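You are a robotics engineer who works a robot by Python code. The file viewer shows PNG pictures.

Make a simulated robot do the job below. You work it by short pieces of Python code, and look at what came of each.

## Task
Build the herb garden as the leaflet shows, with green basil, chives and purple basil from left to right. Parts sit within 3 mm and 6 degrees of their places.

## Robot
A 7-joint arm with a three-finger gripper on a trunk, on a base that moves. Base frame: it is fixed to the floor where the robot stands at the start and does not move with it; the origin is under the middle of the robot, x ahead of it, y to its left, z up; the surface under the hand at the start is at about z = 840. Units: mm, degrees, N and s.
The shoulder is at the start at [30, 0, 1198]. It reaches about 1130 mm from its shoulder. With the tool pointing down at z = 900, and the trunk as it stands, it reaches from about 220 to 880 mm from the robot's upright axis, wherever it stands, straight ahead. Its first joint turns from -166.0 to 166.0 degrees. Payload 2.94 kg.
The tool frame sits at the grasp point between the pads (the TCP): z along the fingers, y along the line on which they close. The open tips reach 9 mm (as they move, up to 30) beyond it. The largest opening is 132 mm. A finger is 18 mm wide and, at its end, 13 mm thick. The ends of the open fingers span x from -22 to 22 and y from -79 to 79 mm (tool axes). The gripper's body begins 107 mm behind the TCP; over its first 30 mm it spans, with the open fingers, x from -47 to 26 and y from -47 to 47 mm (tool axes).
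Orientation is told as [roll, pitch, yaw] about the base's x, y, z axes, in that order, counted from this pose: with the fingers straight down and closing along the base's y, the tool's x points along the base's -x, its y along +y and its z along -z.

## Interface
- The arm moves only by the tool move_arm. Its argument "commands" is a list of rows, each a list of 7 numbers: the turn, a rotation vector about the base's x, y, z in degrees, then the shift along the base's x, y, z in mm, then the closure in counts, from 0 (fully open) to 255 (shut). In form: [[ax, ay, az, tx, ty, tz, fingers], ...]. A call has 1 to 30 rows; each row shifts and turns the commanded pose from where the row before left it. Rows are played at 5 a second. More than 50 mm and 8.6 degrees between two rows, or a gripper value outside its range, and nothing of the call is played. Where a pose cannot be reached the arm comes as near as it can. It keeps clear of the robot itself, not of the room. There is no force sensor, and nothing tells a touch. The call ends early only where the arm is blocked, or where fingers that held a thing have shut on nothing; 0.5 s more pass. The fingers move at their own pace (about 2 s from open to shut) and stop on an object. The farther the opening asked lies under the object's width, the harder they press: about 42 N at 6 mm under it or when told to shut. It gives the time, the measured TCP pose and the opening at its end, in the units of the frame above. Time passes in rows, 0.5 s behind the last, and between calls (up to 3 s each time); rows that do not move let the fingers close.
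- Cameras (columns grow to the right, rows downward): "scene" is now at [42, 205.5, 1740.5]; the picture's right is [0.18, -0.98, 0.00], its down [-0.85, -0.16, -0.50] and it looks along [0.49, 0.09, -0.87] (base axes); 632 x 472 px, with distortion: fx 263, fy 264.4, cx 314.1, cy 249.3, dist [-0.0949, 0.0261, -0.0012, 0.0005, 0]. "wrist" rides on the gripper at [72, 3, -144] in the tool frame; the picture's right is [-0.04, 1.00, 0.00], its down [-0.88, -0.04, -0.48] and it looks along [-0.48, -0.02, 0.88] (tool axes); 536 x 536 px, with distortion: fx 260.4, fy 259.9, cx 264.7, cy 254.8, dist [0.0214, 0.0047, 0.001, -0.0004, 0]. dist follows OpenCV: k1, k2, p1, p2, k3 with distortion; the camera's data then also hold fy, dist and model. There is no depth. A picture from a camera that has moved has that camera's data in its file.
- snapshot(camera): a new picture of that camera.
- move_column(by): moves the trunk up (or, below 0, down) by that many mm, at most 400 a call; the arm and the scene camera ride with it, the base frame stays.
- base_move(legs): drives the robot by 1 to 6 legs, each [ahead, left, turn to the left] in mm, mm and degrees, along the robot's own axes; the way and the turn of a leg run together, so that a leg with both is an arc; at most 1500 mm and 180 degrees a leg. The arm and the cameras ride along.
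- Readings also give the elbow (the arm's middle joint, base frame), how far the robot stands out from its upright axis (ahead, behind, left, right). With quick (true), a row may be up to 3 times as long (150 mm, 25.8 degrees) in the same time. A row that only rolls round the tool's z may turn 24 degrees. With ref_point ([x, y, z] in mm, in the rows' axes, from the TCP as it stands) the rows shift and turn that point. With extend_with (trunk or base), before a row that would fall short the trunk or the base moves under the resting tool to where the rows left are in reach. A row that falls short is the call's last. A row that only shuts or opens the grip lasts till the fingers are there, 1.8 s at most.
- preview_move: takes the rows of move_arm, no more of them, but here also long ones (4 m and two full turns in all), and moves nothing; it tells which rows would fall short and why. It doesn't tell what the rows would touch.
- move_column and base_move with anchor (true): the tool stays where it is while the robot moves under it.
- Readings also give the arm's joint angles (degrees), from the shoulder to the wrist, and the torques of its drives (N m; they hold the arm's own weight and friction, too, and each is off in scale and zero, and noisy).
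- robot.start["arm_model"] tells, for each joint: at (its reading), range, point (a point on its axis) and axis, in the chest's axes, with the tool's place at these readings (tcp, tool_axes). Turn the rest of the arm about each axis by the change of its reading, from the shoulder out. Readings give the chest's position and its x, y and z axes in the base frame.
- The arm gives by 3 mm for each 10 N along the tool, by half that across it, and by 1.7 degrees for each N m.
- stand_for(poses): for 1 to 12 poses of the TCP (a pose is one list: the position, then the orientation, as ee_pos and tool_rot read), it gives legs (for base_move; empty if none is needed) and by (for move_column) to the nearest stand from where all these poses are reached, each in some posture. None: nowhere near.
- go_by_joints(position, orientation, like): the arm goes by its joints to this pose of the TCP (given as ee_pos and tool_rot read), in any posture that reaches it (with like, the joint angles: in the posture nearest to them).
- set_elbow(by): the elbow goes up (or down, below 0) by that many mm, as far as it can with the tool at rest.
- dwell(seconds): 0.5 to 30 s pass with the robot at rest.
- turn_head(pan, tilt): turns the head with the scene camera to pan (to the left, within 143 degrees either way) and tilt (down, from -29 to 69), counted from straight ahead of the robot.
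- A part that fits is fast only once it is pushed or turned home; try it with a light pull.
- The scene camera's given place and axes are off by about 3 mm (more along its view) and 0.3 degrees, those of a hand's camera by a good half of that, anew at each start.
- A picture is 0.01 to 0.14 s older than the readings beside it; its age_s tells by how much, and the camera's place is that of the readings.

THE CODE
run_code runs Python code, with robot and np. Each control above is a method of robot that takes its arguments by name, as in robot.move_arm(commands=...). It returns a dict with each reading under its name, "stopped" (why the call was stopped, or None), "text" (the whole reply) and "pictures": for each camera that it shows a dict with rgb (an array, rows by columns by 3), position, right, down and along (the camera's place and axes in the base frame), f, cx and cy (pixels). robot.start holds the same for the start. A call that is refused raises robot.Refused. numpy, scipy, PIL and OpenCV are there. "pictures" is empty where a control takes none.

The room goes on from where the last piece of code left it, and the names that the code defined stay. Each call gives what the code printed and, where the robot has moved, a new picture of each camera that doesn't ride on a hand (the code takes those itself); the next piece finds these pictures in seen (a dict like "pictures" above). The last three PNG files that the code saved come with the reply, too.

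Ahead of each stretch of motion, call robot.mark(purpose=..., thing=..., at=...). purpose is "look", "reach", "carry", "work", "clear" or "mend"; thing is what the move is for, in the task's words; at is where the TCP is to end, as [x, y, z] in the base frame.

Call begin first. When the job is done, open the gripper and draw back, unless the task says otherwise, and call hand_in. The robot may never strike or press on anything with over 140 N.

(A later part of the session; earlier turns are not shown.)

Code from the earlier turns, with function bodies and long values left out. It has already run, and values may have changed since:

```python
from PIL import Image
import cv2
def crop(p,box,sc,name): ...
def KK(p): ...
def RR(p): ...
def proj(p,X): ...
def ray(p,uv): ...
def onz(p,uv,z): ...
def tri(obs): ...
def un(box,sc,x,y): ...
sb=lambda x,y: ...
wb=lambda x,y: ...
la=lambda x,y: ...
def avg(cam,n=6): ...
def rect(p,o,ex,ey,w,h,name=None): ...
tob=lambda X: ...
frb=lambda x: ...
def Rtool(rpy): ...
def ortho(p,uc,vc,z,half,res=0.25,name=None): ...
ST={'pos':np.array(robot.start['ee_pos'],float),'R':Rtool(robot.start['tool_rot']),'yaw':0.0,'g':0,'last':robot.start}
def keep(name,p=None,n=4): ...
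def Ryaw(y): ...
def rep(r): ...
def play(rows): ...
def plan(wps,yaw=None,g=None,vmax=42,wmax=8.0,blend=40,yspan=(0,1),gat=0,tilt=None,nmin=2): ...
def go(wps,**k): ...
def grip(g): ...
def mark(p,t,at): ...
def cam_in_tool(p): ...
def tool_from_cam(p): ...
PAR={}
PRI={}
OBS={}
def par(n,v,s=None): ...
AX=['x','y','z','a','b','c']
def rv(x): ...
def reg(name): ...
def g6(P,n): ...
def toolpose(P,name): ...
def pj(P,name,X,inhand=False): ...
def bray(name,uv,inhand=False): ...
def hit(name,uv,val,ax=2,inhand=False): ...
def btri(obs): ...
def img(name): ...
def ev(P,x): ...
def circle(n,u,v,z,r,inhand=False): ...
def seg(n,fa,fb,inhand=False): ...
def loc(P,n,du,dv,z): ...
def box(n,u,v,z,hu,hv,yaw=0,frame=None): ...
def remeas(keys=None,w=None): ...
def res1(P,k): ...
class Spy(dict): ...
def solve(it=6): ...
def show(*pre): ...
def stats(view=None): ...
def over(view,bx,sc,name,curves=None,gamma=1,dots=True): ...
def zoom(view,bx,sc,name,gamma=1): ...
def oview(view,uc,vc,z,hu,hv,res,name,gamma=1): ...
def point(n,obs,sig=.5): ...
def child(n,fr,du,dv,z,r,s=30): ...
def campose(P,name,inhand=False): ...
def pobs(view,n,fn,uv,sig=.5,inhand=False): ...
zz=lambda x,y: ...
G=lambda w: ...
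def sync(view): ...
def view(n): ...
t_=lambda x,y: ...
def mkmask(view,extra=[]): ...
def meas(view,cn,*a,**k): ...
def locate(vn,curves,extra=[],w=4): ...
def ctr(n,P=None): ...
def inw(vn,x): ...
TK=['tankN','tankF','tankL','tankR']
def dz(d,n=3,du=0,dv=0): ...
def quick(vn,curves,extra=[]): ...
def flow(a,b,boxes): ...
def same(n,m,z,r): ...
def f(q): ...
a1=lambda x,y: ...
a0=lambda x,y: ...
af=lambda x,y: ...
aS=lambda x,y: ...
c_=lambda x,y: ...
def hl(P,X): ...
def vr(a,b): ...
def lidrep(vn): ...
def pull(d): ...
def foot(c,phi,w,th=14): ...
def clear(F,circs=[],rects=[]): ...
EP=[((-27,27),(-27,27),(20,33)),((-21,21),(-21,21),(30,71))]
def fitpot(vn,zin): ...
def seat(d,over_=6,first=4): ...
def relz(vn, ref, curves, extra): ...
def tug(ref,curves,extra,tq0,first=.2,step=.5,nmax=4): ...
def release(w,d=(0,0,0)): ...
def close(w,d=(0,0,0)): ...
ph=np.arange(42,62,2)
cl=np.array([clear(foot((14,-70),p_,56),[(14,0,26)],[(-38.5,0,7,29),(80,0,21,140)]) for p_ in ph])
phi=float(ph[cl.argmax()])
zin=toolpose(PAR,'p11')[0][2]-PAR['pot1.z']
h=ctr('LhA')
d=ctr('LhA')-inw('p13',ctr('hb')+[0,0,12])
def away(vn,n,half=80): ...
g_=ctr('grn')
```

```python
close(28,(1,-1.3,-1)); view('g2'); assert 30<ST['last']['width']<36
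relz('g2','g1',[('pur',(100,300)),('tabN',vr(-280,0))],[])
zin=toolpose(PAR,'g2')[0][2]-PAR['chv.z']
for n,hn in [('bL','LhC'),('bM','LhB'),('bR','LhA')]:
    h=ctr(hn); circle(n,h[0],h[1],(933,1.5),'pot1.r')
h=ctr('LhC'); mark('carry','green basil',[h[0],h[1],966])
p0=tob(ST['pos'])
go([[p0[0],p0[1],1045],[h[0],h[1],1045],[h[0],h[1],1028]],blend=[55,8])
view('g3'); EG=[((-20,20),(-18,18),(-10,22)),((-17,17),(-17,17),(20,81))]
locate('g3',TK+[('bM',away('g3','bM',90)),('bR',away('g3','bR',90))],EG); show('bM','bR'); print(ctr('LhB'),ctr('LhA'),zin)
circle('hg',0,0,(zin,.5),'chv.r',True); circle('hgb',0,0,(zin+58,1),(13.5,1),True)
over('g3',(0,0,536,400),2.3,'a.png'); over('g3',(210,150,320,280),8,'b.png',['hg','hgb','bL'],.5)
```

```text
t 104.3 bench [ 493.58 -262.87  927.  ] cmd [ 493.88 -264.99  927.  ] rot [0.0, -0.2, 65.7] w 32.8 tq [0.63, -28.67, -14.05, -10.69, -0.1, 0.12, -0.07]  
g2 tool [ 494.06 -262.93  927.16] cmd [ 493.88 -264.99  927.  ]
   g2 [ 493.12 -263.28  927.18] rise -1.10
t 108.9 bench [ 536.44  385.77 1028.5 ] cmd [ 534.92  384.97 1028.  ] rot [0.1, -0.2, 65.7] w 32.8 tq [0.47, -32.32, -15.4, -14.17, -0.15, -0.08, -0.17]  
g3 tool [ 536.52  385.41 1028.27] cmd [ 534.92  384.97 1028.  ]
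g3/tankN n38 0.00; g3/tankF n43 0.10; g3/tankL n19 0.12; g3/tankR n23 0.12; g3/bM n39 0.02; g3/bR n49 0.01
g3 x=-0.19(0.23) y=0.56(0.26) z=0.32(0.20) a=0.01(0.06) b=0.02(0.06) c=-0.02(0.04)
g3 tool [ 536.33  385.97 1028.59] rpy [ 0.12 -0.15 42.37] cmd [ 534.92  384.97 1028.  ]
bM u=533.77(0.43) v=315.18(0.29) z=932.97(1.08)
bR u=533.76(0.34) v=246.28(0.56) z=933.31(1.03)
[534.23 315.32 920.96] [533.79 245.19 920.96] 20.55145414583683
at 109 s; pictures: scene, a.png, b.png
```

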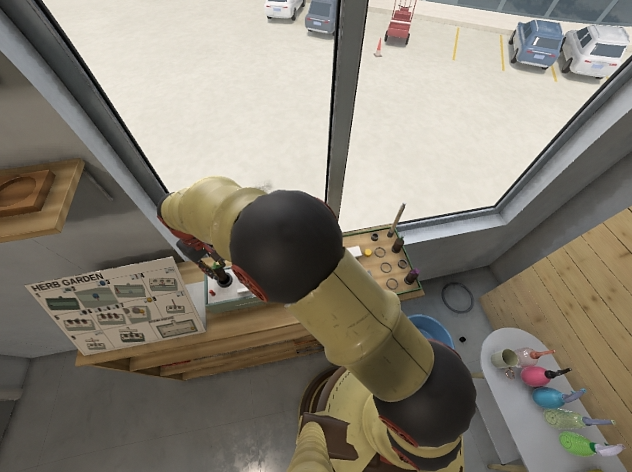

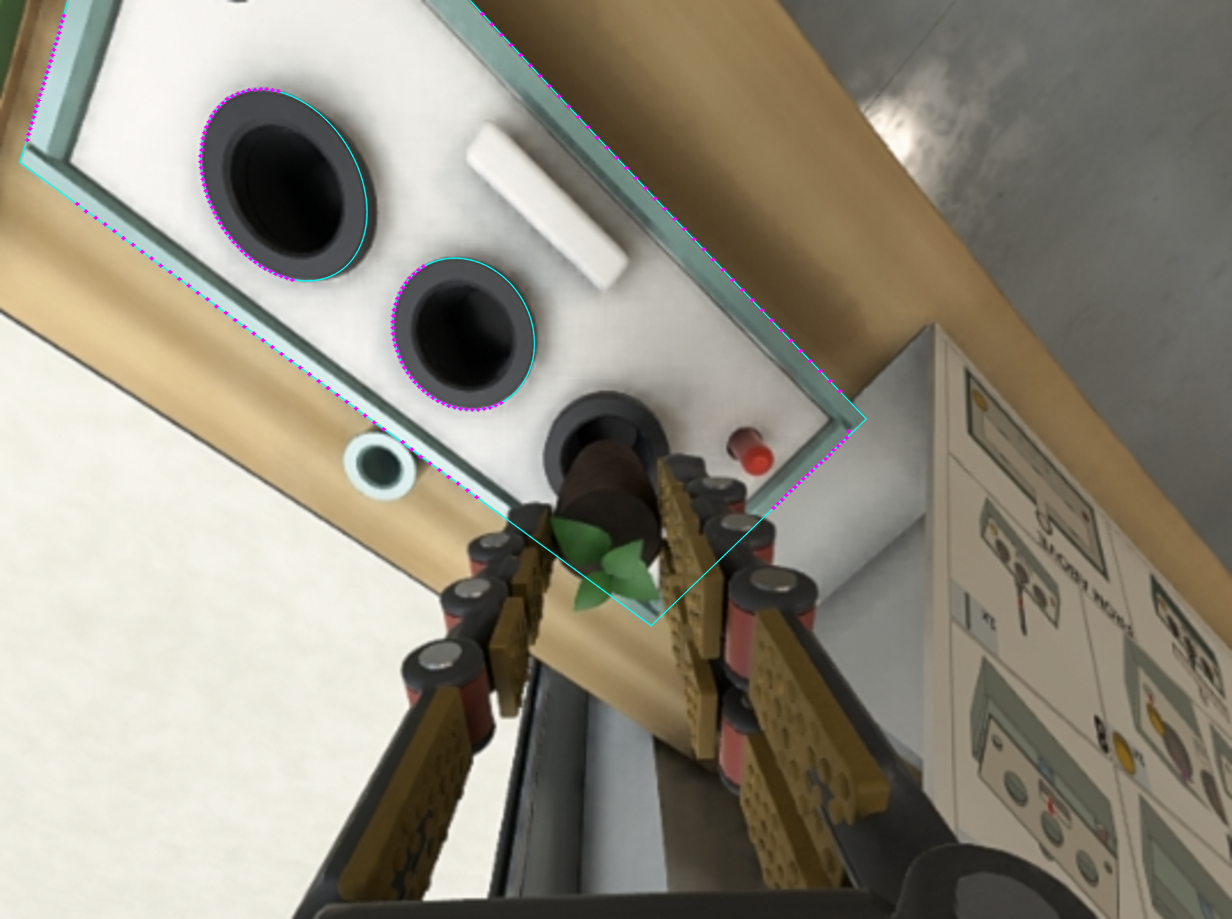

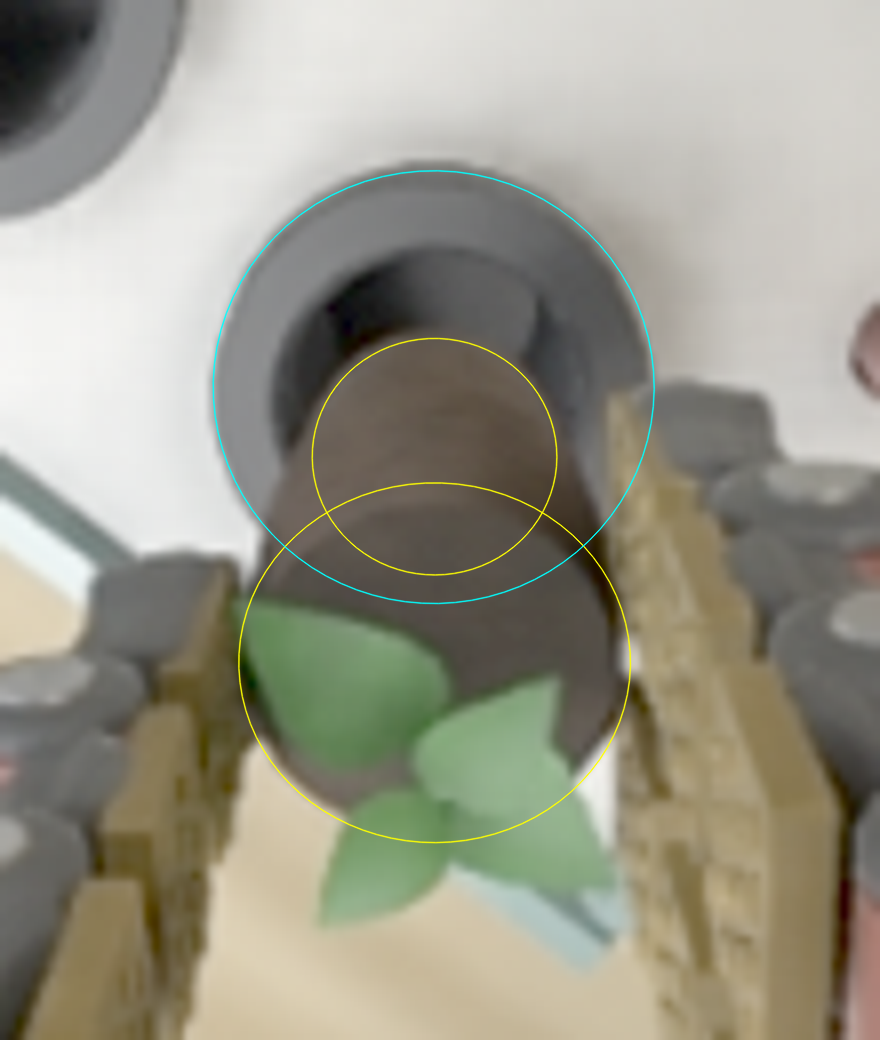

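```python
for n in ['bL','bM','bR']: circle(n+'b',n+'.u',n+'.v',lambda P,n=n:P[n+'.z']-12,'pot1.r')
meas('g3','bLb',(180,265)); meas('g3','bL',[(130,165),(280,340)])
PRI['bL.z']=(933,.5)
def fitplug(vn,zin):
    for k in [k for k in OBS if k[1] in('hg','hgb')]: del OBS[k]
    circle('hg',(0,1),(0,1),(zin,.5),'chv.r',True); meas(vn,'hg',[(112,135),(205,245)],w=1.5); solve(); show('hg')
fitplug('g3',zin); show('bL'); d=ctr('bL')-inw('g3',ctr('hg')+[0,0,30]); d[2]=966-toolpose(PAR,'g3')[0][2]; print(d)
sync('g3'); seat(d,2.5); view('g4'); relz('g4','g3',TK+[('bM',away('g4','bM',90))],EG); print(inw('g4',ctr('hg')),ctr('bL'))
over('g4',(190,150,340,290),7,'b.png',['hg','bL'],.5)
```

```text
hg u=0.54(0.42) v=-0.07(0.19) z=20.67(0.48)
bL u=535.98(0.26) v=385.61(0.25) z=933.10(0.49)
[ -0.04  -0.11 -62.56]
sync [1.42 1.01 0.56] tilt [ 0.19 -0.03  0.37]
t 110.9 bench [535.51 384.87 966.3 ] cmd [536.3  385.86 963.5 ] rot [-0.1, -0.2, 65.6] w 32.8 tq [1.69, -29.2, -13.47, -11.86, -0.09, -0.87, -0.12]  
g4 tool [536.39 384.44 966.29] cmd [536.3  385.86 963.5 ]
   g4 [535.52 385.34 966.22] rise -62.34
[535.22 384.94 945.55] [535.98 385.61 933.1 ]
at 111 s; pictures: scene, b.png
```

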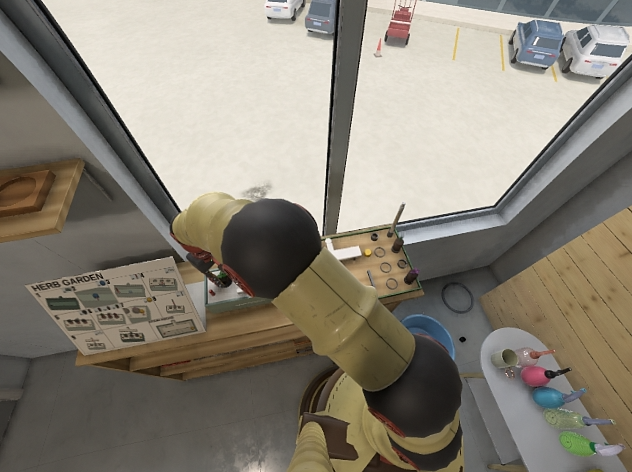

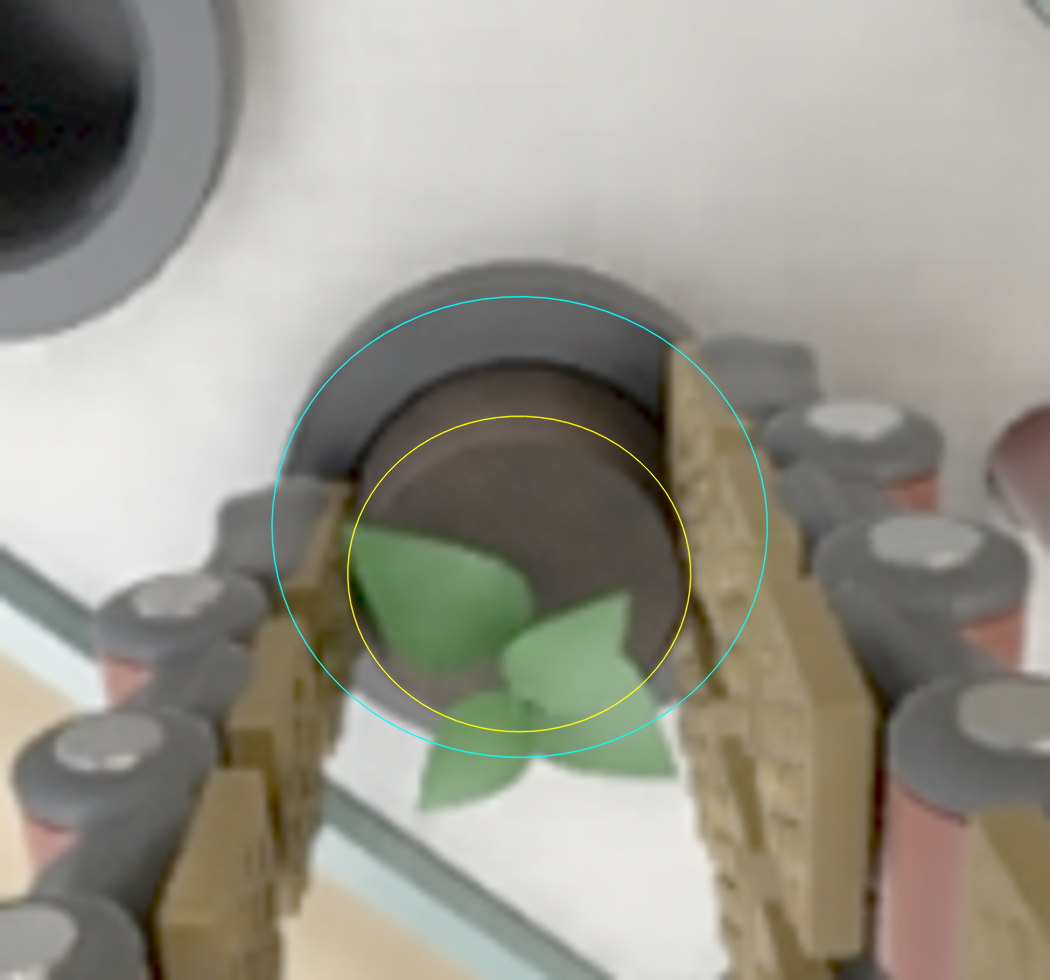

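```python
mark('work','green basil',[535.5,385.3,966])
dz(-3.5,1); view('g5'); r_=relz('g5','g4',TK+[('bM',away('g4','bM',90))],EG)
assert r_>-1.2
mark('clear','green basil',[535.5,385.3,1030])
release(46,(-.4,-.3,6))
c_=ctr('chv'); show('ptop','ph'); mark('reach','chives',[c_[0],c_[1],927])
go([[536,385.5,1035],[c_[0]-5,c_[1],1020],[c_[0],c_[1],960]],blend=[25,25],yaw=23.3,yspan=(.1,.8))
view('c1'); locate('c1',[('chv',(-150,-30)),('grn',(100,300)),('lampF',[(.04,.4),(.6,.96)]),('tabF',vr(-200,0)),('fhb',(150,290))])
over('c1',(0,0,536,400),2.3,'a.png',['cap','chv','grn','pur']); print(c_)
```

```text
t 111.3 bench [536.03 385.08 966.3 ] cmd [536.3  385.86 960.  ] rot [-0.1, -0.3, 65.6] w 32.8 tq [-0.58, -24.67, -10.99, -9.28, 0.04, -1.14, -0.1]  
g5 tool [536.89 384.66 966.3 ] cmd [536.3  385.86 960.  ]
   g5 [536.05 385.56 966.24] rise 0.01
t 112.3 bench [534.72 386.84 964.5 ] cmd [535.9  385.56 966.  ] rot [0.4, 0.0, 65.7] w 45.7 tq [1.65, -34.66, -15.36, -13.35, 0.0, 0.02, -0.12]  
ptop u=633.48(3.91) v=-269.52(4.05) z=1043.69(4.87)
ph u=628.95(0.32) v=-264.81(0.33) z=880.00(4.03) r=11.36(0.12)
t 116.8 bench [ 558.95 -264.02  960.2 ] cmd [ 560.97 -264.3   960.  ] rot [-0.1, 0.1, 23.6] w 45.7 tq [0.53, -32.25, -15.21, -12.67, -0.18, 0.01, -0.01]  
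c1 tool [ 558.61 -264.09  959.77] cmd [ 560.97 -264.3   960.  ]
c1/chv n12 0.22; c1/grn n18 0.34; c1/lampF n34 0.20; c1/tabF n30 0.18
c1 x=-1.25(0.24) y=0.23(0.25) z=2.27(0.33) a=-0.01(0.05) b=0.04(0.06) c=-0.08(0.05)
c1 tool [ 557.37 -263.86  962.04] rpy [-0.1   0.16  0.18] cmd [ 560.97 -264.3   960.  ]
[ 560.97 -264.3   906.64]
at 117 s; pictures: scene, a.png
```

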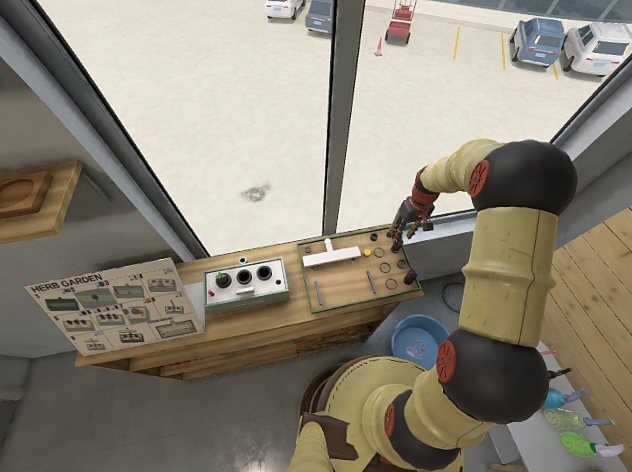

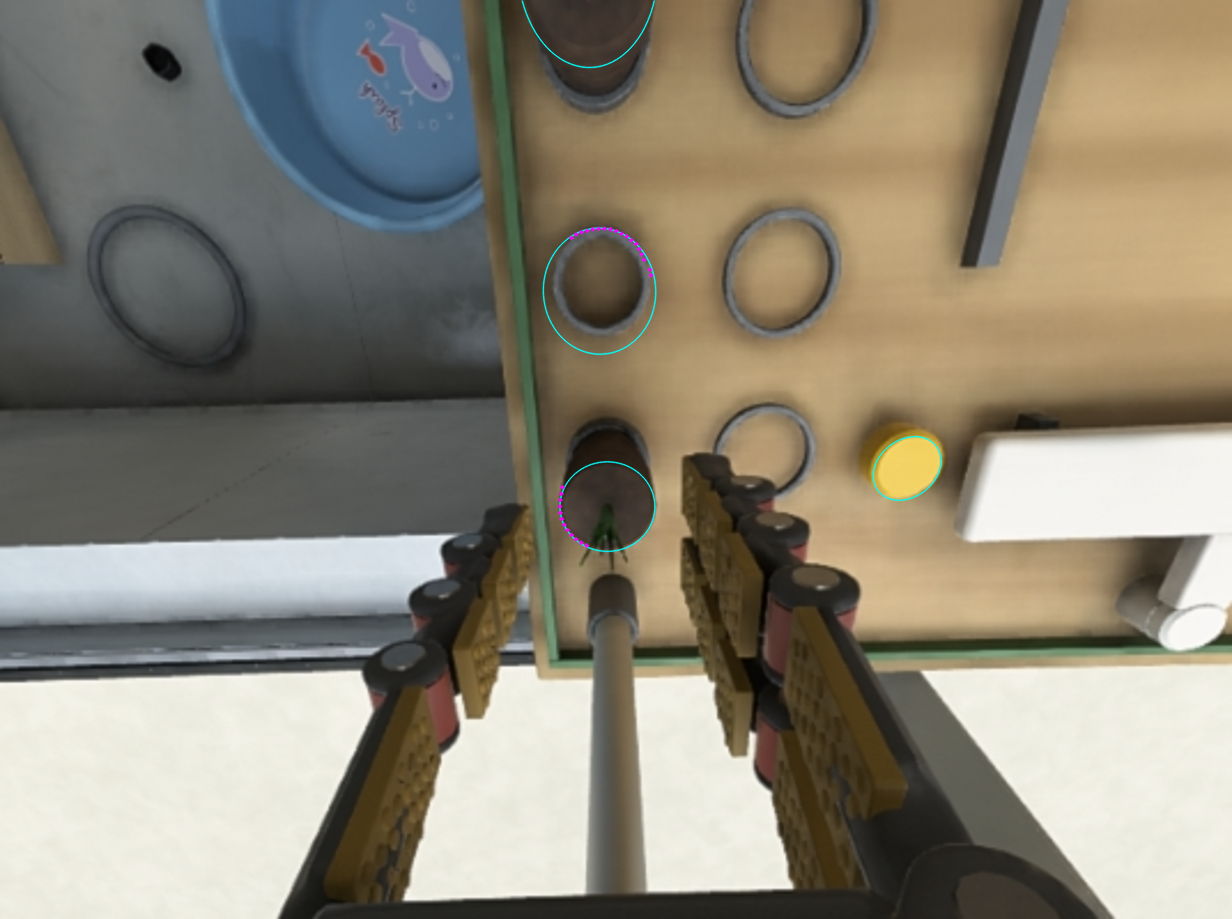

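```python
for k in [k for k in OBS if k[0]=='c1']: del OBS[k]
for a_ in AX: PAR['c1.'+a_]=0
solve()
locate('c1',[('chv',[(-100,-30),(30,100)]),('lampF',[(.6,.96)]),('lampN',[(.6,.8)]),('tabF',vr(-200,0)),('phb',(100,260)),('cap',(20,150))])
sync('c1'); c_=ctr('chv')
go([[c_[0],c_[1],927]],vmax=15); close(28); view('c2'); assert 30<ST['last']['width']<36
relz('c2','c1',[('lampF',[(.7,.96)]),('tabF',vr(-200,0)),('cap',(20,150))],[])
zin=toolpose(PAR,'c2')[0][2]-PAR['chv.z']; h=ctr('bM'); p0=tob(ST['pos'])
mark('carry','chives',[h[0],h[1],966])
go([[p0[0],p0[1],1045],[h[0],h[1],1045],[h[0],h[1],1028]],blend=[55,8])
view('c3'); locate('c3',TK+[('bR',away('c3','bR',90)),('bL',away('c3','bL',90)),('bMb',(120,240)),('LhF',(0,180))],EG); fitplug('c3',zin); show('bL','bM','bR')
d=ctr('bM')-inw('c3',ctr('hg')+[0,0,30]); d[2]=945.5+zin-toolpose(PAR,'c3')[0][2]; print(d)
over('c3',(0,0,536,400),2.3,'a.png',TK+['hg','bM','bR','bL'])
```

```text
c1/chv n18 0.06; c1/lampF n34 0.24; c1/lampN n7 0.55; c1/tabF n39 0.11; c1/phb n10 0.09; c1/cap n12 0.25
c1 x=-0.36(0.27) y=-0.05(0.25) z=0.69(0.33) a=0.03(0.05) b=0.00(0.05) c=0.03(0.04)
c1 tool [ 558.26 -264.13  960.46] rpy [-0.06  0.12  0.29] cmd [ 560.97 -264.3   960.  ]
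sync [-2.72  0.17  0.46] tilt [-0.07  0.12  0.29]
t 118.0 bench [ 562.84 -263.08  927.7 ] cmd [ 561.03 -264.32  927.  ] rot [-0.1, 0.0, 23.6] w 45.7 tq [1.53, -31.9, -14.98, -11.49, -0.14, -0.05, -0.03]  
t 119.7 bench [ 563.12 -263.2   927.4 ] cmd [ 561.03 -264.32  927.  ] rot [0.4, 0.1, 23.4] w 33.3 tq [1.51, -32.51, -14.46, -11.67, -0.09, 0.09, -0.1]  
c2 tool [ 562.53 -263.28  926.3 ] cmd [ 561.03 -264.32  927.  ]
   c2 [ 562.73 -263.28  926.37] rise -34.09
t 124.0 bench [ 535.33  317.22 1028.5 ] cmd [ 533.78  315.17 1028.  ] rot [0.0, 0.0, 23.5] w 33.3 tq [0.83, -30.59, -15.14, -14.31, -0.18, 0.26, -0.13]  
c3 tool [ 534.88  316.78 1028.1 ] cmd [ 533.78  315.17 1028.  ]
c3/tankN n60 0.10; c3/tankL n51 0.09; c3/tankR n51 0.11; c3/bR n29 0.09; c3/bL n17 0.19; c3/bMb n22 0.08; c3/LhF n13 0.36
c3 x=0.36(0.18) y=-0.93(0.21) z=-0.16(0.17) a=0.00(0.05) b=0.00(0.06) c=-0.00(0.03)
c3 tool [ 535.24  315.85 1027.94] rpy [-0.    0.    0.23] cmd [ 533.78  315.17 1028.  ]
hg u=0.96(0.40) v=-0.07(0.19) z=20.00(0.48)
bL u=535.90(0.24) v=385.77(0.24) z=933.04(0.42)
bM u=533.87(0.26) v=315.19(0.22) z=932.89(0.72)
bR u=533.93(0.31) v=245.97(0.43) z=932.94(0.82)
[ -0.41  -0.58 -62.66]
at 124 s; pictures: scene, a.png
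```

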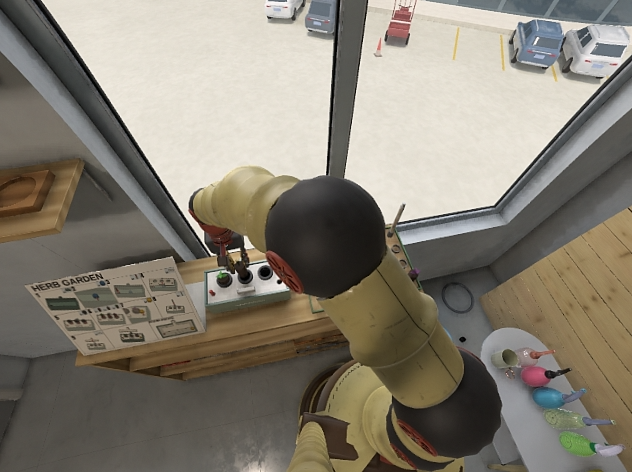

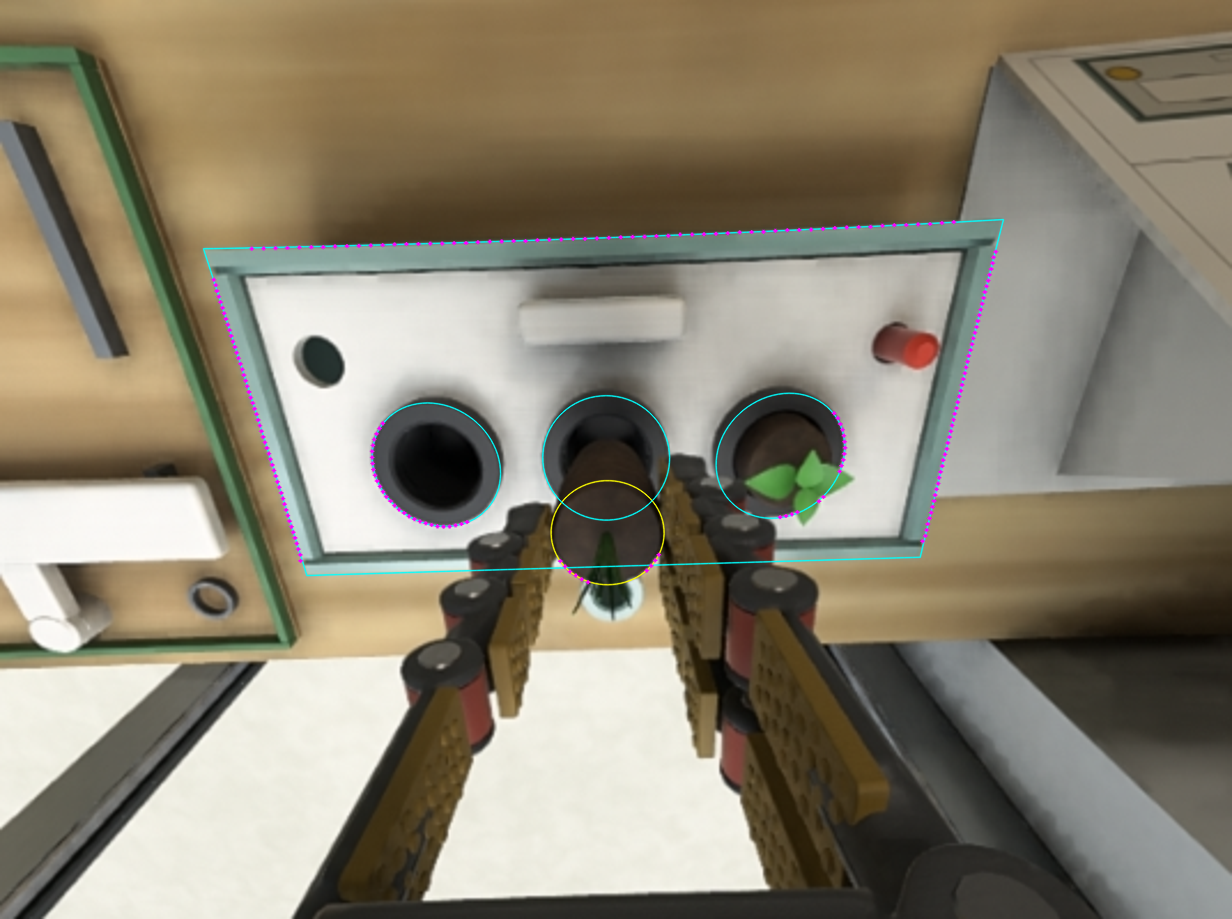

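```python
sync('c3'); seat(d,6); view('c4'); relz('c4','c3',TK+[('bR',away('c4','bR',90))],EG); top=inw('c4',ctr('hg')); print(top,ctr('bM'))
over('c4',(190,150,340,290),5,'b.png',['hg','bM'],.5)
assert abs(top[2]-945.5)<1.3
mark('clear','chives',[534.5,315.3,1040])
release(43,(0,0,6.5))
u_=ctr('pur'); p0=tob(ST['pos']); mark('reach','purple basil',[u_[0],u_[1],927])
go([[p0[0],p0[1],1050],[u_[0],u_[1],1010],[u_[0],u_[1]-.7,927.5]],blend=[25,25],yaw=65.3,yspan=(.12,.85),g=G(48),gat=.25)
view('u1'); relz('u1','c3',[('pur',[(60,150),(-100,-20)]),('tabN',vr(-280,0))],[])
over('u1',(0,0,536,400),2.3,'a.png',['cap','pur','tabN']); print(u_)
```

```text
sync [ 1.46  0.68 -0.07] tilt [-0.    0.    0.23]
t 125.9 bench [534.27 314.74 965.  ] cmd [534.83 315.26 959.28] rot [0.0, -0.1, 23.5] w 33.3 tq [1.32, -21.84, -10.84, -9.48, -0.02, -1.26, -0.12]  
c4 tool [533.93 314.27 964.56] cmd [534.83 315.26 959.28]
   c4 [534.48 314.9  965.02] rise -62.91
[533.54 314.8  945.01] [533.87 315.19 932.89]
t 126.9 bench [533.23 315.62 964.1 ] cmd [534.83 315.26 965.78] rot [-0.1, 0.1, 23.5] w 42.8 tq [0.84, -32.37, -15.5, -13.26, -0.06, 0.01, -0.07]  
t 131.3 bench [ 424.64 -263.67  928.5 ] cmd [ 424.88 -263.75  927.5 ] rot [0.2, 0.0, 65.2] w 47.6 tq [-0.23, -24.72, -12.96, -9.87, -0.13, 0.1, -0.05]  
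u1 tool [ 424.18 -264.28  927.62] cmd [ 424.88 -263.75  927.5 ]
   u1 [ 423.1  -264.02  927.89] rise -100.04
[ 424.88 -263.05  906.83]
at 131 s; pictures: scene, b.png, a.png
```

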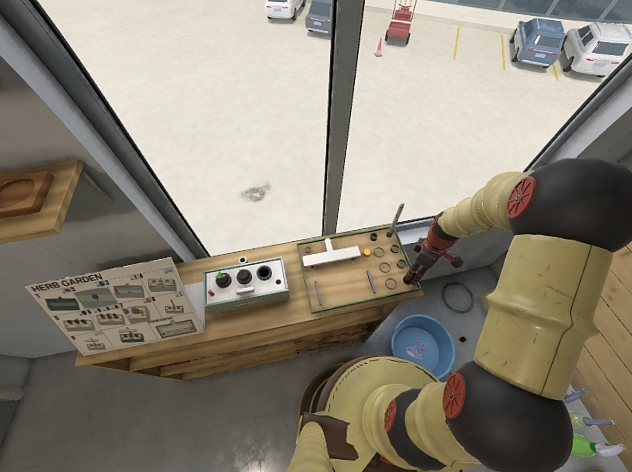

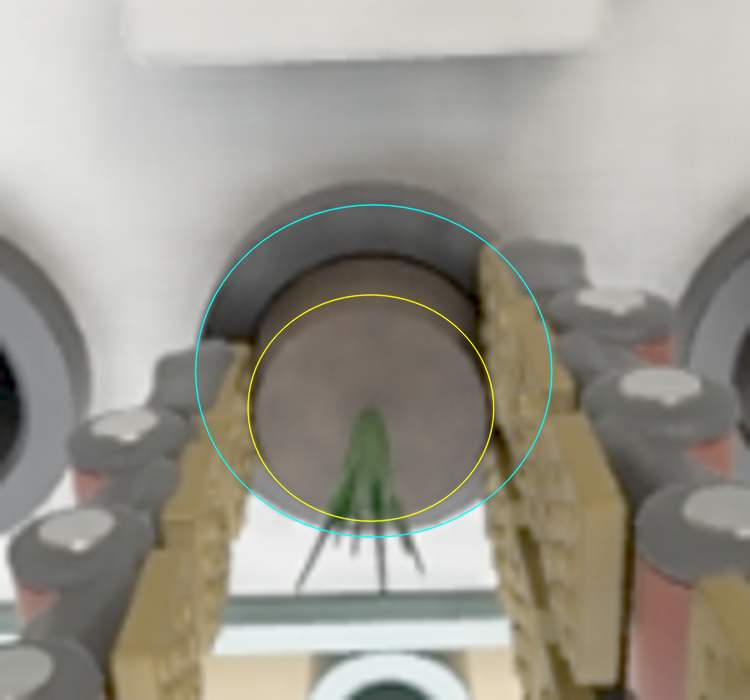

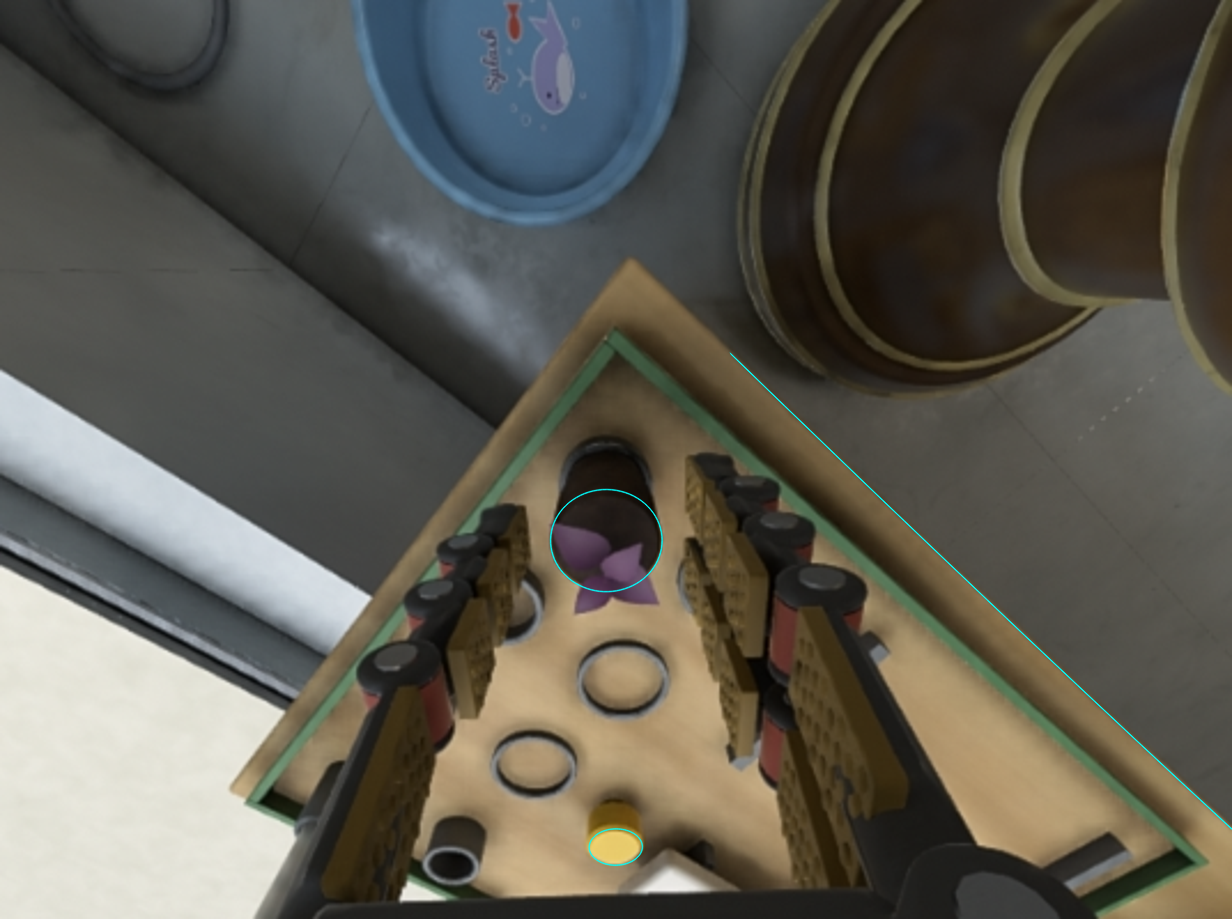

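```python
close(28,(1.3,.7,-.7)); view('u2'); assert 30<ST['last']['width']<36
zin=toolpose(PAR,'u2')[0][2]-PAR['chv.z']; h=ctr('bR'); p0=tob(ST['pos'])
mark('carry','purple basil',[h[0],h[1],966])
go([[p0[0],p0[1],1045],[h[0],h[1],1045],[h[0],h[1],1028]],blend=[55,8])
view('u3'); locate('u3',TK+[('bRb',(160,280)),('LhF',None)],EG); fitplug('u3',zin); show('bL','bM','bR')
d=ctr('bR')-inw('u3',ctr('hg')+[0,0,30]); d[2]=945.4+zin-toolpose(PAR,'u3')[0][2]; print(d)
over('u3',(0,0,536,400),2.3,'a.png',TK+['hg','bM','bR','bL'])
```

```text
t 132.8 bench [ 425.5  -263.93  927.9 ] cmd [ 426.18 -263.05  926.8 ] rot [0.0, -0.1, 65.2] w 33.1 tq [0.8, -22.99, -13.38, -10.13, -0.15, -0.05, -0.13]  
u2 tool [ 425.56 -264.29  927.54] cmd [ 426.18 -263.05  926.8 ]
t 136.8 bench [ 533.66  246.84 1027.2 ] cmd [ 533.93  245.97 1028.  ] rot [0.0, -0.2, 65.2] w 33.1 tq [0.5, -29.69, -14.23, -12.82, -0.08, -0.05, -0.1]  
u3 tool [ 534.31  246.45 1027.32] cmd [ 533.93  245.97 1028.  ]
u3/tankN n60 0.06; u3/tankF n7 0.22; u3/tankL n7 0.71; u3/tankR n54 0.00; u3/bRb n22 0.09; u3/LhF n28 0.15
u3 x=0.13(0.19) y=-0.51(0.20) z=0.13(0.27) a=0.02(0.05) b=0.01(0.06) c=0.04(0.04)
u3 tool [ 534.45  245.93 1027.46] rpy [ 0.01 -0.21 41.95] cmd [ 533.93  245.97 1028.  ]
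hg u=-0.64(0.40) v=-0.08(0.18) z=20.67(0.48)
bL u=535.80(0.24) v=385.73(0.24) z=933.01(0.42)
bM u=533.75(0.26) v=315.21(0.22) z=932.87(0.71)
bR u=533.95(0.21) v=245.88(0.22) z=932.55(0.47)
[ -1.16  -0.59 -61.36]
at 137 s; pictures: scene, a.png
```

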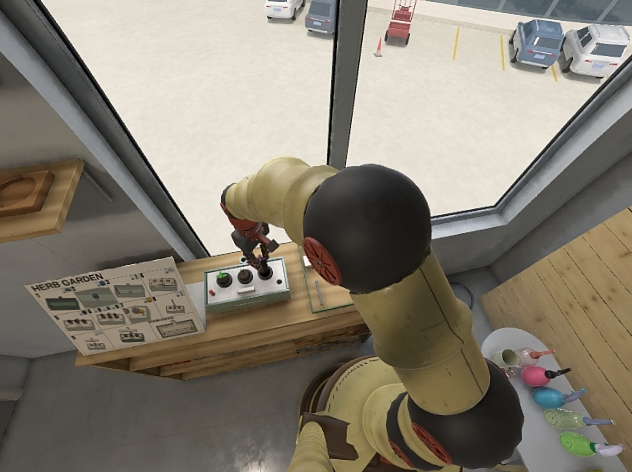

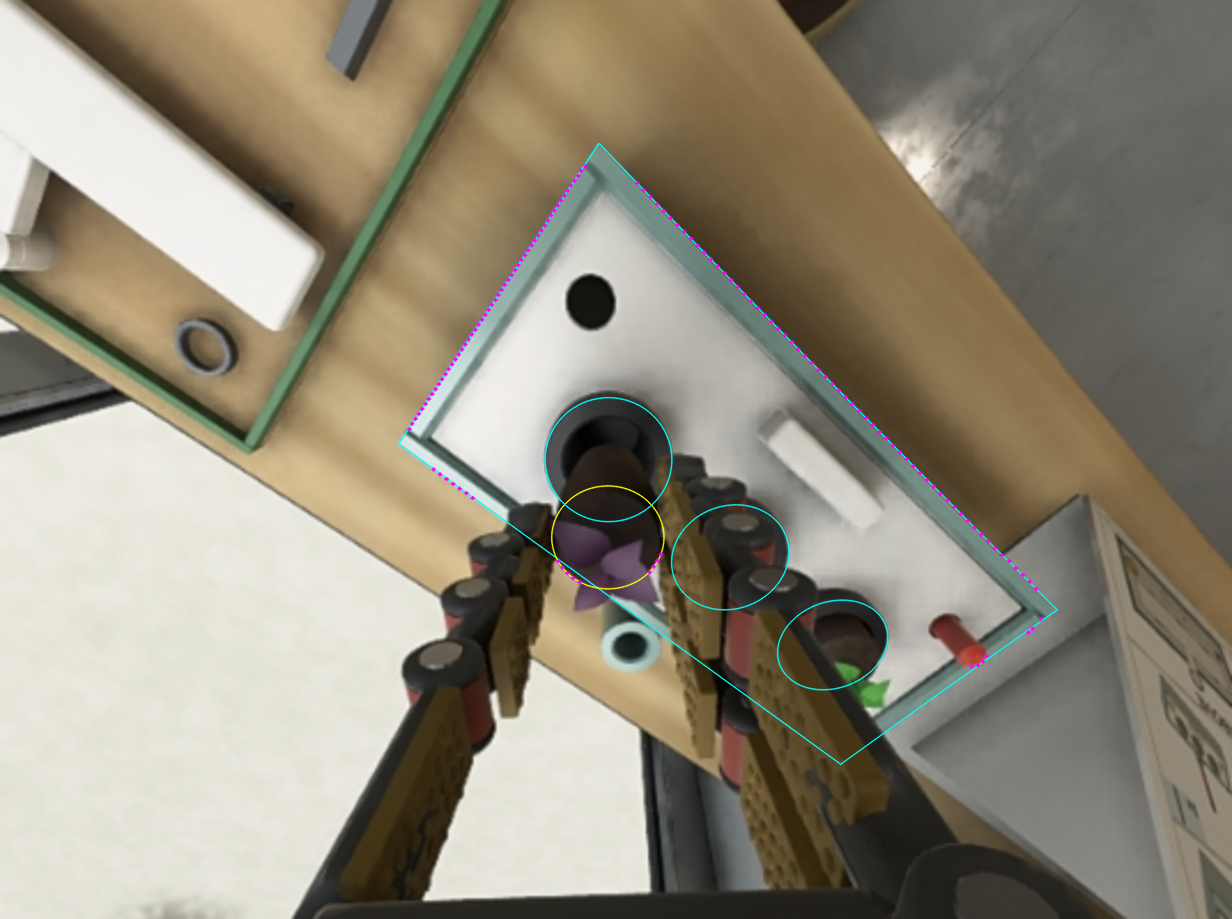

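```python
sync('u3'); seat(d,6); view('u4'); relz('u4','u3',TK+['LhF'],EG); top=inw('u4',ctr('hg')); print(top,ctr('bR'))
ims=[]
circle('capt','cap.u','cap.v',871,12.3); circle('capc','cap.u','cap.v',869.5,13.8); circle('capb','cap.u','cap.v',857,'capc.r')
for v_ in ['l1','l2','v3','c2','p7','g1']:
    c=pj(PAR,v_,ctr('cap')-[0,0,5]).round().astype(int); r_=45 if v_ in('l1','l2') else 30
    over(v_,(c[0]-r_,c[1]-r_,c[0]+r_,c[1]+r_),210/r_,'a.png',['capc','capb'],.8); ims.append(cv2.resize(np.array(Image.open('a.png')),(420,420)))
Image.fromarray(np.vstack([np.hstack(ims[:3]),np.hstack(ims[3:])])).save('a.png'); show('cap','lamp','hF')
phis=np.arange(-180,181,15); print(phis)
print(np.array([clear(foot(ctr('cap'),p_,38),[(561,-197,23),(629.3,-197.6,14.5)],[(PAR['lamp.u']-.8,PAR['lamp.v'],22,110)]) for p_ in phis]).round().astype(int))
print(np.array([clear(foot((-26,-112),p_,34),[(14,-70,26)],[]) for p_ in phis]).round().astype(int))
print(np.array([clear(foot((-26,-112),p_,34),[],[(-70,0,11,150),(0,-145,70,11)]) for p_ in phis]).round().astype(int))
```

```text
sync [ 0.51 -0.01 -0.53] tilt [ 0.15 -0.15 -0.05]
t 139.1 bench [533.12 246.1  966.4 ] cmd [533.29 245.37 960.11] rot [0.0, -0.3, 65.3] w 32.4 tq [1.69, -21.0, -11.14, -9.25, -0.14, -0.6, -0.12]  
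u4 tool [532.71 246.06 965.9 ] cmd [533.29 245.37 960.11]
   u4 [532.85 245.12 965.71] rise -61.76
[533.46 245.5  945.03] [533.95 245.88 932.55]
cap u=563.15(0.24) v=-143.69(0.23) z=869.10(0.51) r=13.25(0.05)
lamp u=574.77(0.22) v=-7.50(0.23) yaw=-0.46(0.04) z=873.15(0.48) hu=21.78(0.04) hv=109.55(0.11)
hF du=26.00(0.18) dv=111.71(0.15) r=9.40(0.04)
[-180 -165 -150 -135 -120 -105  -90  -75  -60  -45  -30  -15    0   15   30   45   60   75   90  105  120  135  150  165  180]
[ -7  -8  -9  -5   2   8   4  -4  -9 -13 -11  -8  -7 -11 -13  -8  -3   1   9   6   0  -8  -8  -8  -7]
[ 7 15 21 14  9  3 -4 -6 -1  1 -1 -5 -5  2  8 13 20 16  8  2  0  1  0  1  7]
[ -9 -11 -11 -11 -11  -7   0   1  -1  -6  -9 -10  -9 -10  -9  -6  -5  -3   0  -7 -11 -11 -11 -11  -9]
at 139 s; pictures: scene, a.png
```

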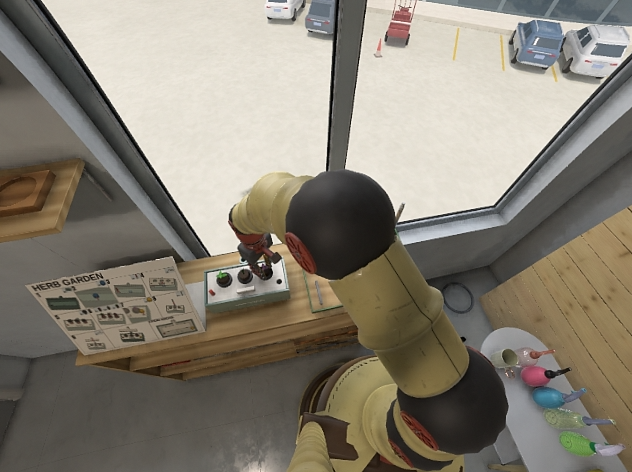

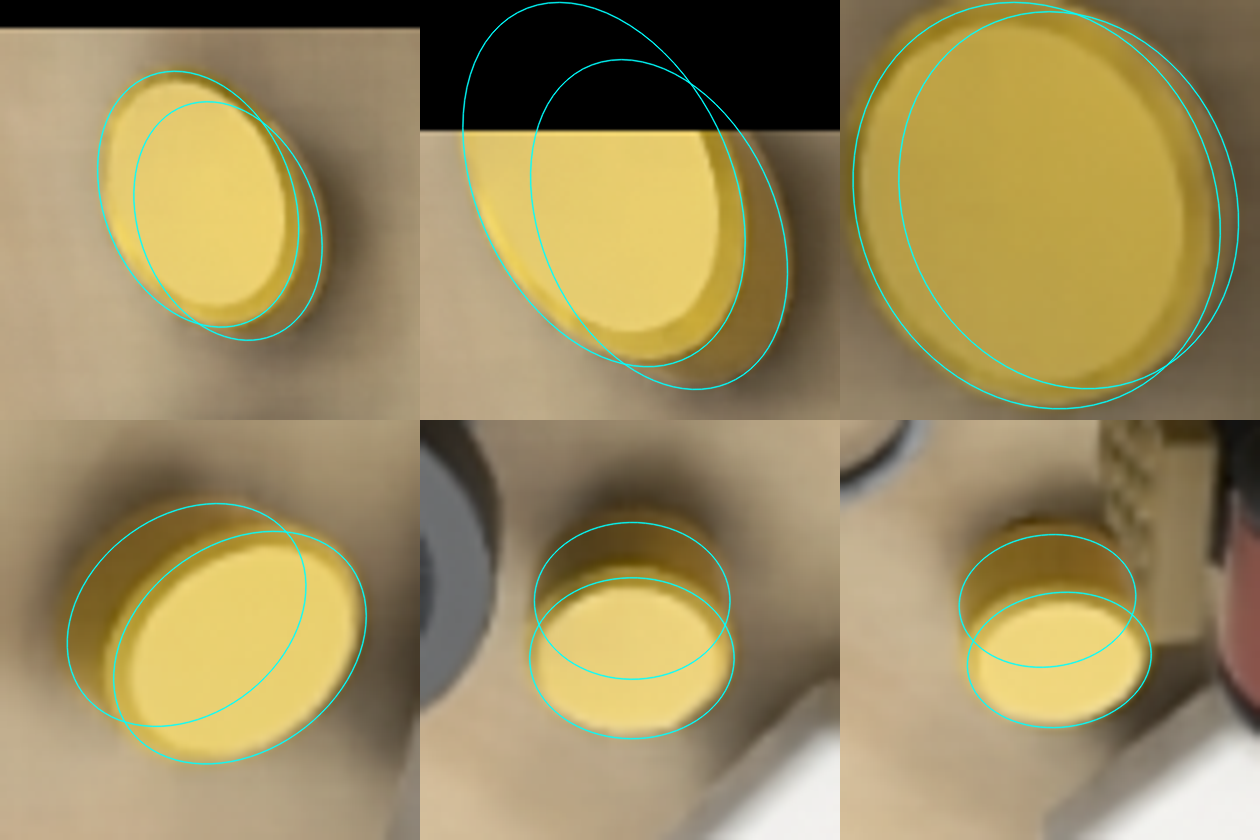

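```python
for k in [k for k in OBS if k[1]=='cap']: del OBS[k]
PAR.update({'capc.z':868,'capb.z':855,'capc.r':14,'capt.z':869.5})
for v_ in ['l1','v3','v2','c1','p7','p1','f1']:
    a,b=away(v_,'cap',70); meas(v_,'capb',(a+180,b+180),w=1.5); meas(v_,'capt',(a+180,b+180),w=1.2); meas(v_,'capc',(a-15,b+15),w=1.2)
solve(); show('cap','capt','capc','capb')
mark('clear','purple basil',[533.3,245.4,1020])
release(43,(0,0,6.5))
k_=ctr('capc'); p0=tob(ST['pos']); mark('reach','yellow cap',[k_[0],k_[1],889])
go([[p0[0],p0[1],1030],[k_[0],k_[1],985],[k_[0],k_[1],912]],blend=[22,30],yaw=113.3,yspan=(.12,.88),g=G(40),gat=.25)
view('k1'); locate('k1',[('capc',(0,180)),('capb',(200,340)),('lampF',[(.04,.4),(.6,.96)]),('tabN',vr(-280,0)),('tabF',vr(-200,0)),('fhb',(120,240))])
over('k1',(0,0,536,400),2.3,'a.png'); print(k_)
```

```text
cap u=562.90(0.23) v=-144.27(0.22) z=869.10(0.51) r=13.25(0.05)
capt z=870.28(0.48) r=12.06(0.05)
capc z=868.61(0.47) r=13.79(0.04)
capb z=854.25(0.49)
t 140.1 bench [532.44 244.76 965.6 ] cmd [533.29 245.37 966.61] rot [0.4, 0.1, 65.2] w 42.4 tq [1.62, -29.48, -14.44, -12.56, -0.03, 0.15, -0.15]  
t 143.4 bench [ 563.98 -143.37  913.  ] cmd [ 562.9  -144.27  912.  ] rot [0.1, 0.1, 113.2] w 39.7 tq [1.33, -29.49, -13.76, -10.43, -0.25, 0.09, -0.08]  
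k1 tool [ 564.49 -144.46  913.2 ] cmd [ 562.9  -144.27  912.  ]
k1/capc n16 0.14; k1/capb n16 0.15; k1/lampF n13 0.19; k1/tabN n41 0.18; k1/tabF n42 0.05; k1/fhb n17 0.09
k1 x=-0.49(0.25) y=-0.77(0.24) z=-0.13(0.18) a=-0.02(0.05) b=0.01(0.05) c=0.05(0.04)
k1 tool [ 563.99 -145.23  913.08] rpy [ 0.12  0.1  89.96] cmd [ 562.9  -144.27  912.  ]
[ 562.9  -144.27  868.61]
at 143 s; pictures: scene, a.png
```

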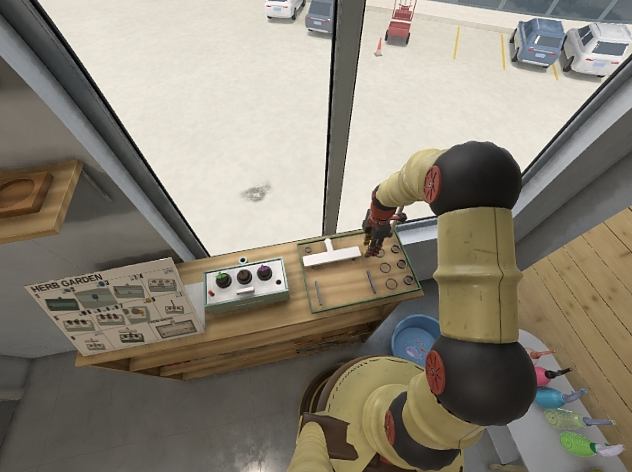

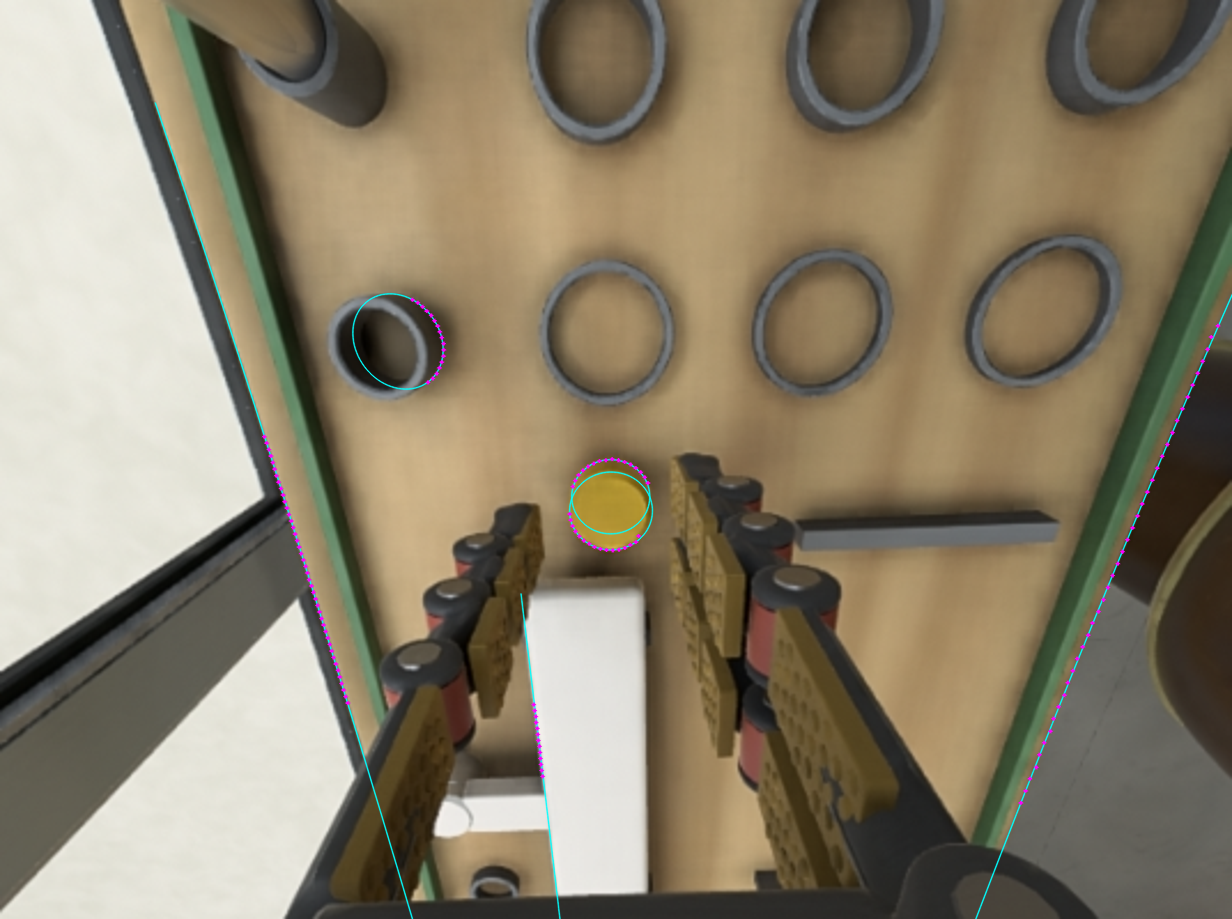

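```python
sync('k1'); k_=ctr('capc'); go([[k_[0],k_[1],889]],vmax=12); close(20); view('k2'); assert 25<ST['last']['width']<30
relz('k2','k1',[('tabN',vr(-280,0)),('tabF',vr(-200,0)),('fhb',(120,240)),('phb',(90,200))],[])
zin=toolpose(PAR,'k2')[0][2]-PAR['capc.z']; h=ctr('LhF'); p0=tob(ST['pos'])
mark('carry','yellow cap',[h[0],h[1],956])
go([[p0[0],p0[1],992],[h[0],h[1],992],[h[0],h[1],970]],blend=[50,10],yaw=109.3,yspan=(.15,.85))
view('k3'); EK=[((-15,15),(-15,15),(17,43))]
locate('k3',TK+[('tabN',vr(100,400)),('tabF',vr(100,400))],EK)
circle('hk',(0,1.5),(0,1.5),(zin,.5),'capc.r',True); circle('hkb','hk.u','hk.v',lambda P:P['hk.z']+P['capc.z']-P['capb.z'],'capc.r',True)
meas('k3','hk',(115,245)); meas('k3','hkb',(-70,70)); solve(); show('hk','L')
d=ctr('LhF')-inw('k3',ctr('hkb')); print(d)
over('k3',(0,0,536,400),2,'a.png'); over('k3',(215,170,315,280),8,'b.png',['hk','hkb','LhF'],.8)
```

```text
sync [ 1.09 -0.96  1.08] tilt [-0.1   0.12 -0.04]
t 144.6 bench [ 561.58 -142.88  888.4 ] cmd [ 562.84 -144.23  889.  ] rot [0.1, 0.0, 113.1] w 39.7 tq [0.11, -30.96, -13.91, -10.09, -0.14, 0.06, -0.06]  
t 146.4 bench [ 563.14 -142.79  889.3 ] cmd [ 562.84 -144.23  889.  ] rot [0.3, 0.0, 113.1] w 27.1 tq [2.05, -29.54, -13.25, -10.05, -0.18, 0.02, -0.04]  
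k2 tool [ 562.31 -142.8   888.84] cmd [ 562.84 -144.23  889.  ]
   k2 [ 562.17 -143.64  888.75] rise -24.33
t 149.6 bench [492.25 206.32 968.9 ] cmd [493.39 203.97 970.  ] rot [0.5, 0.1, 109.3] w 27.1 tq [1.42, -26.15, -13.95, -11.17, -0.14, 0.16, -0.06]  
k3 tool [492.04 206.   968.51] cmd [493.39 203.97 970.  ]
k3/tankF n24 0.08; k3/tankR n60 0.09; k3/tabN n43 0.18; k3/tabF n55 0.10
k3 x=0.25(0.23) y=-0.29(0.23) z=0.52(0.18) a=0.01(0.05) b=0.00(0.04) c=-0.02(0.04)
k3 tool [492.29 205.71 969.02] rpy [ 0.45  0.15 85.96] cmd [493.39 203.97 970.  ]
hk u=1.29(0.27) v=-0.11(0.17) z=20.13(0.42)
L u=520.32(0.20) v=315.43(0.21) yaw=179.51(0.08) z=921.03(0.40)
[  1.32  -0.34 -13.74]
at 150 s; pictures: scene, a.png, b.png
```

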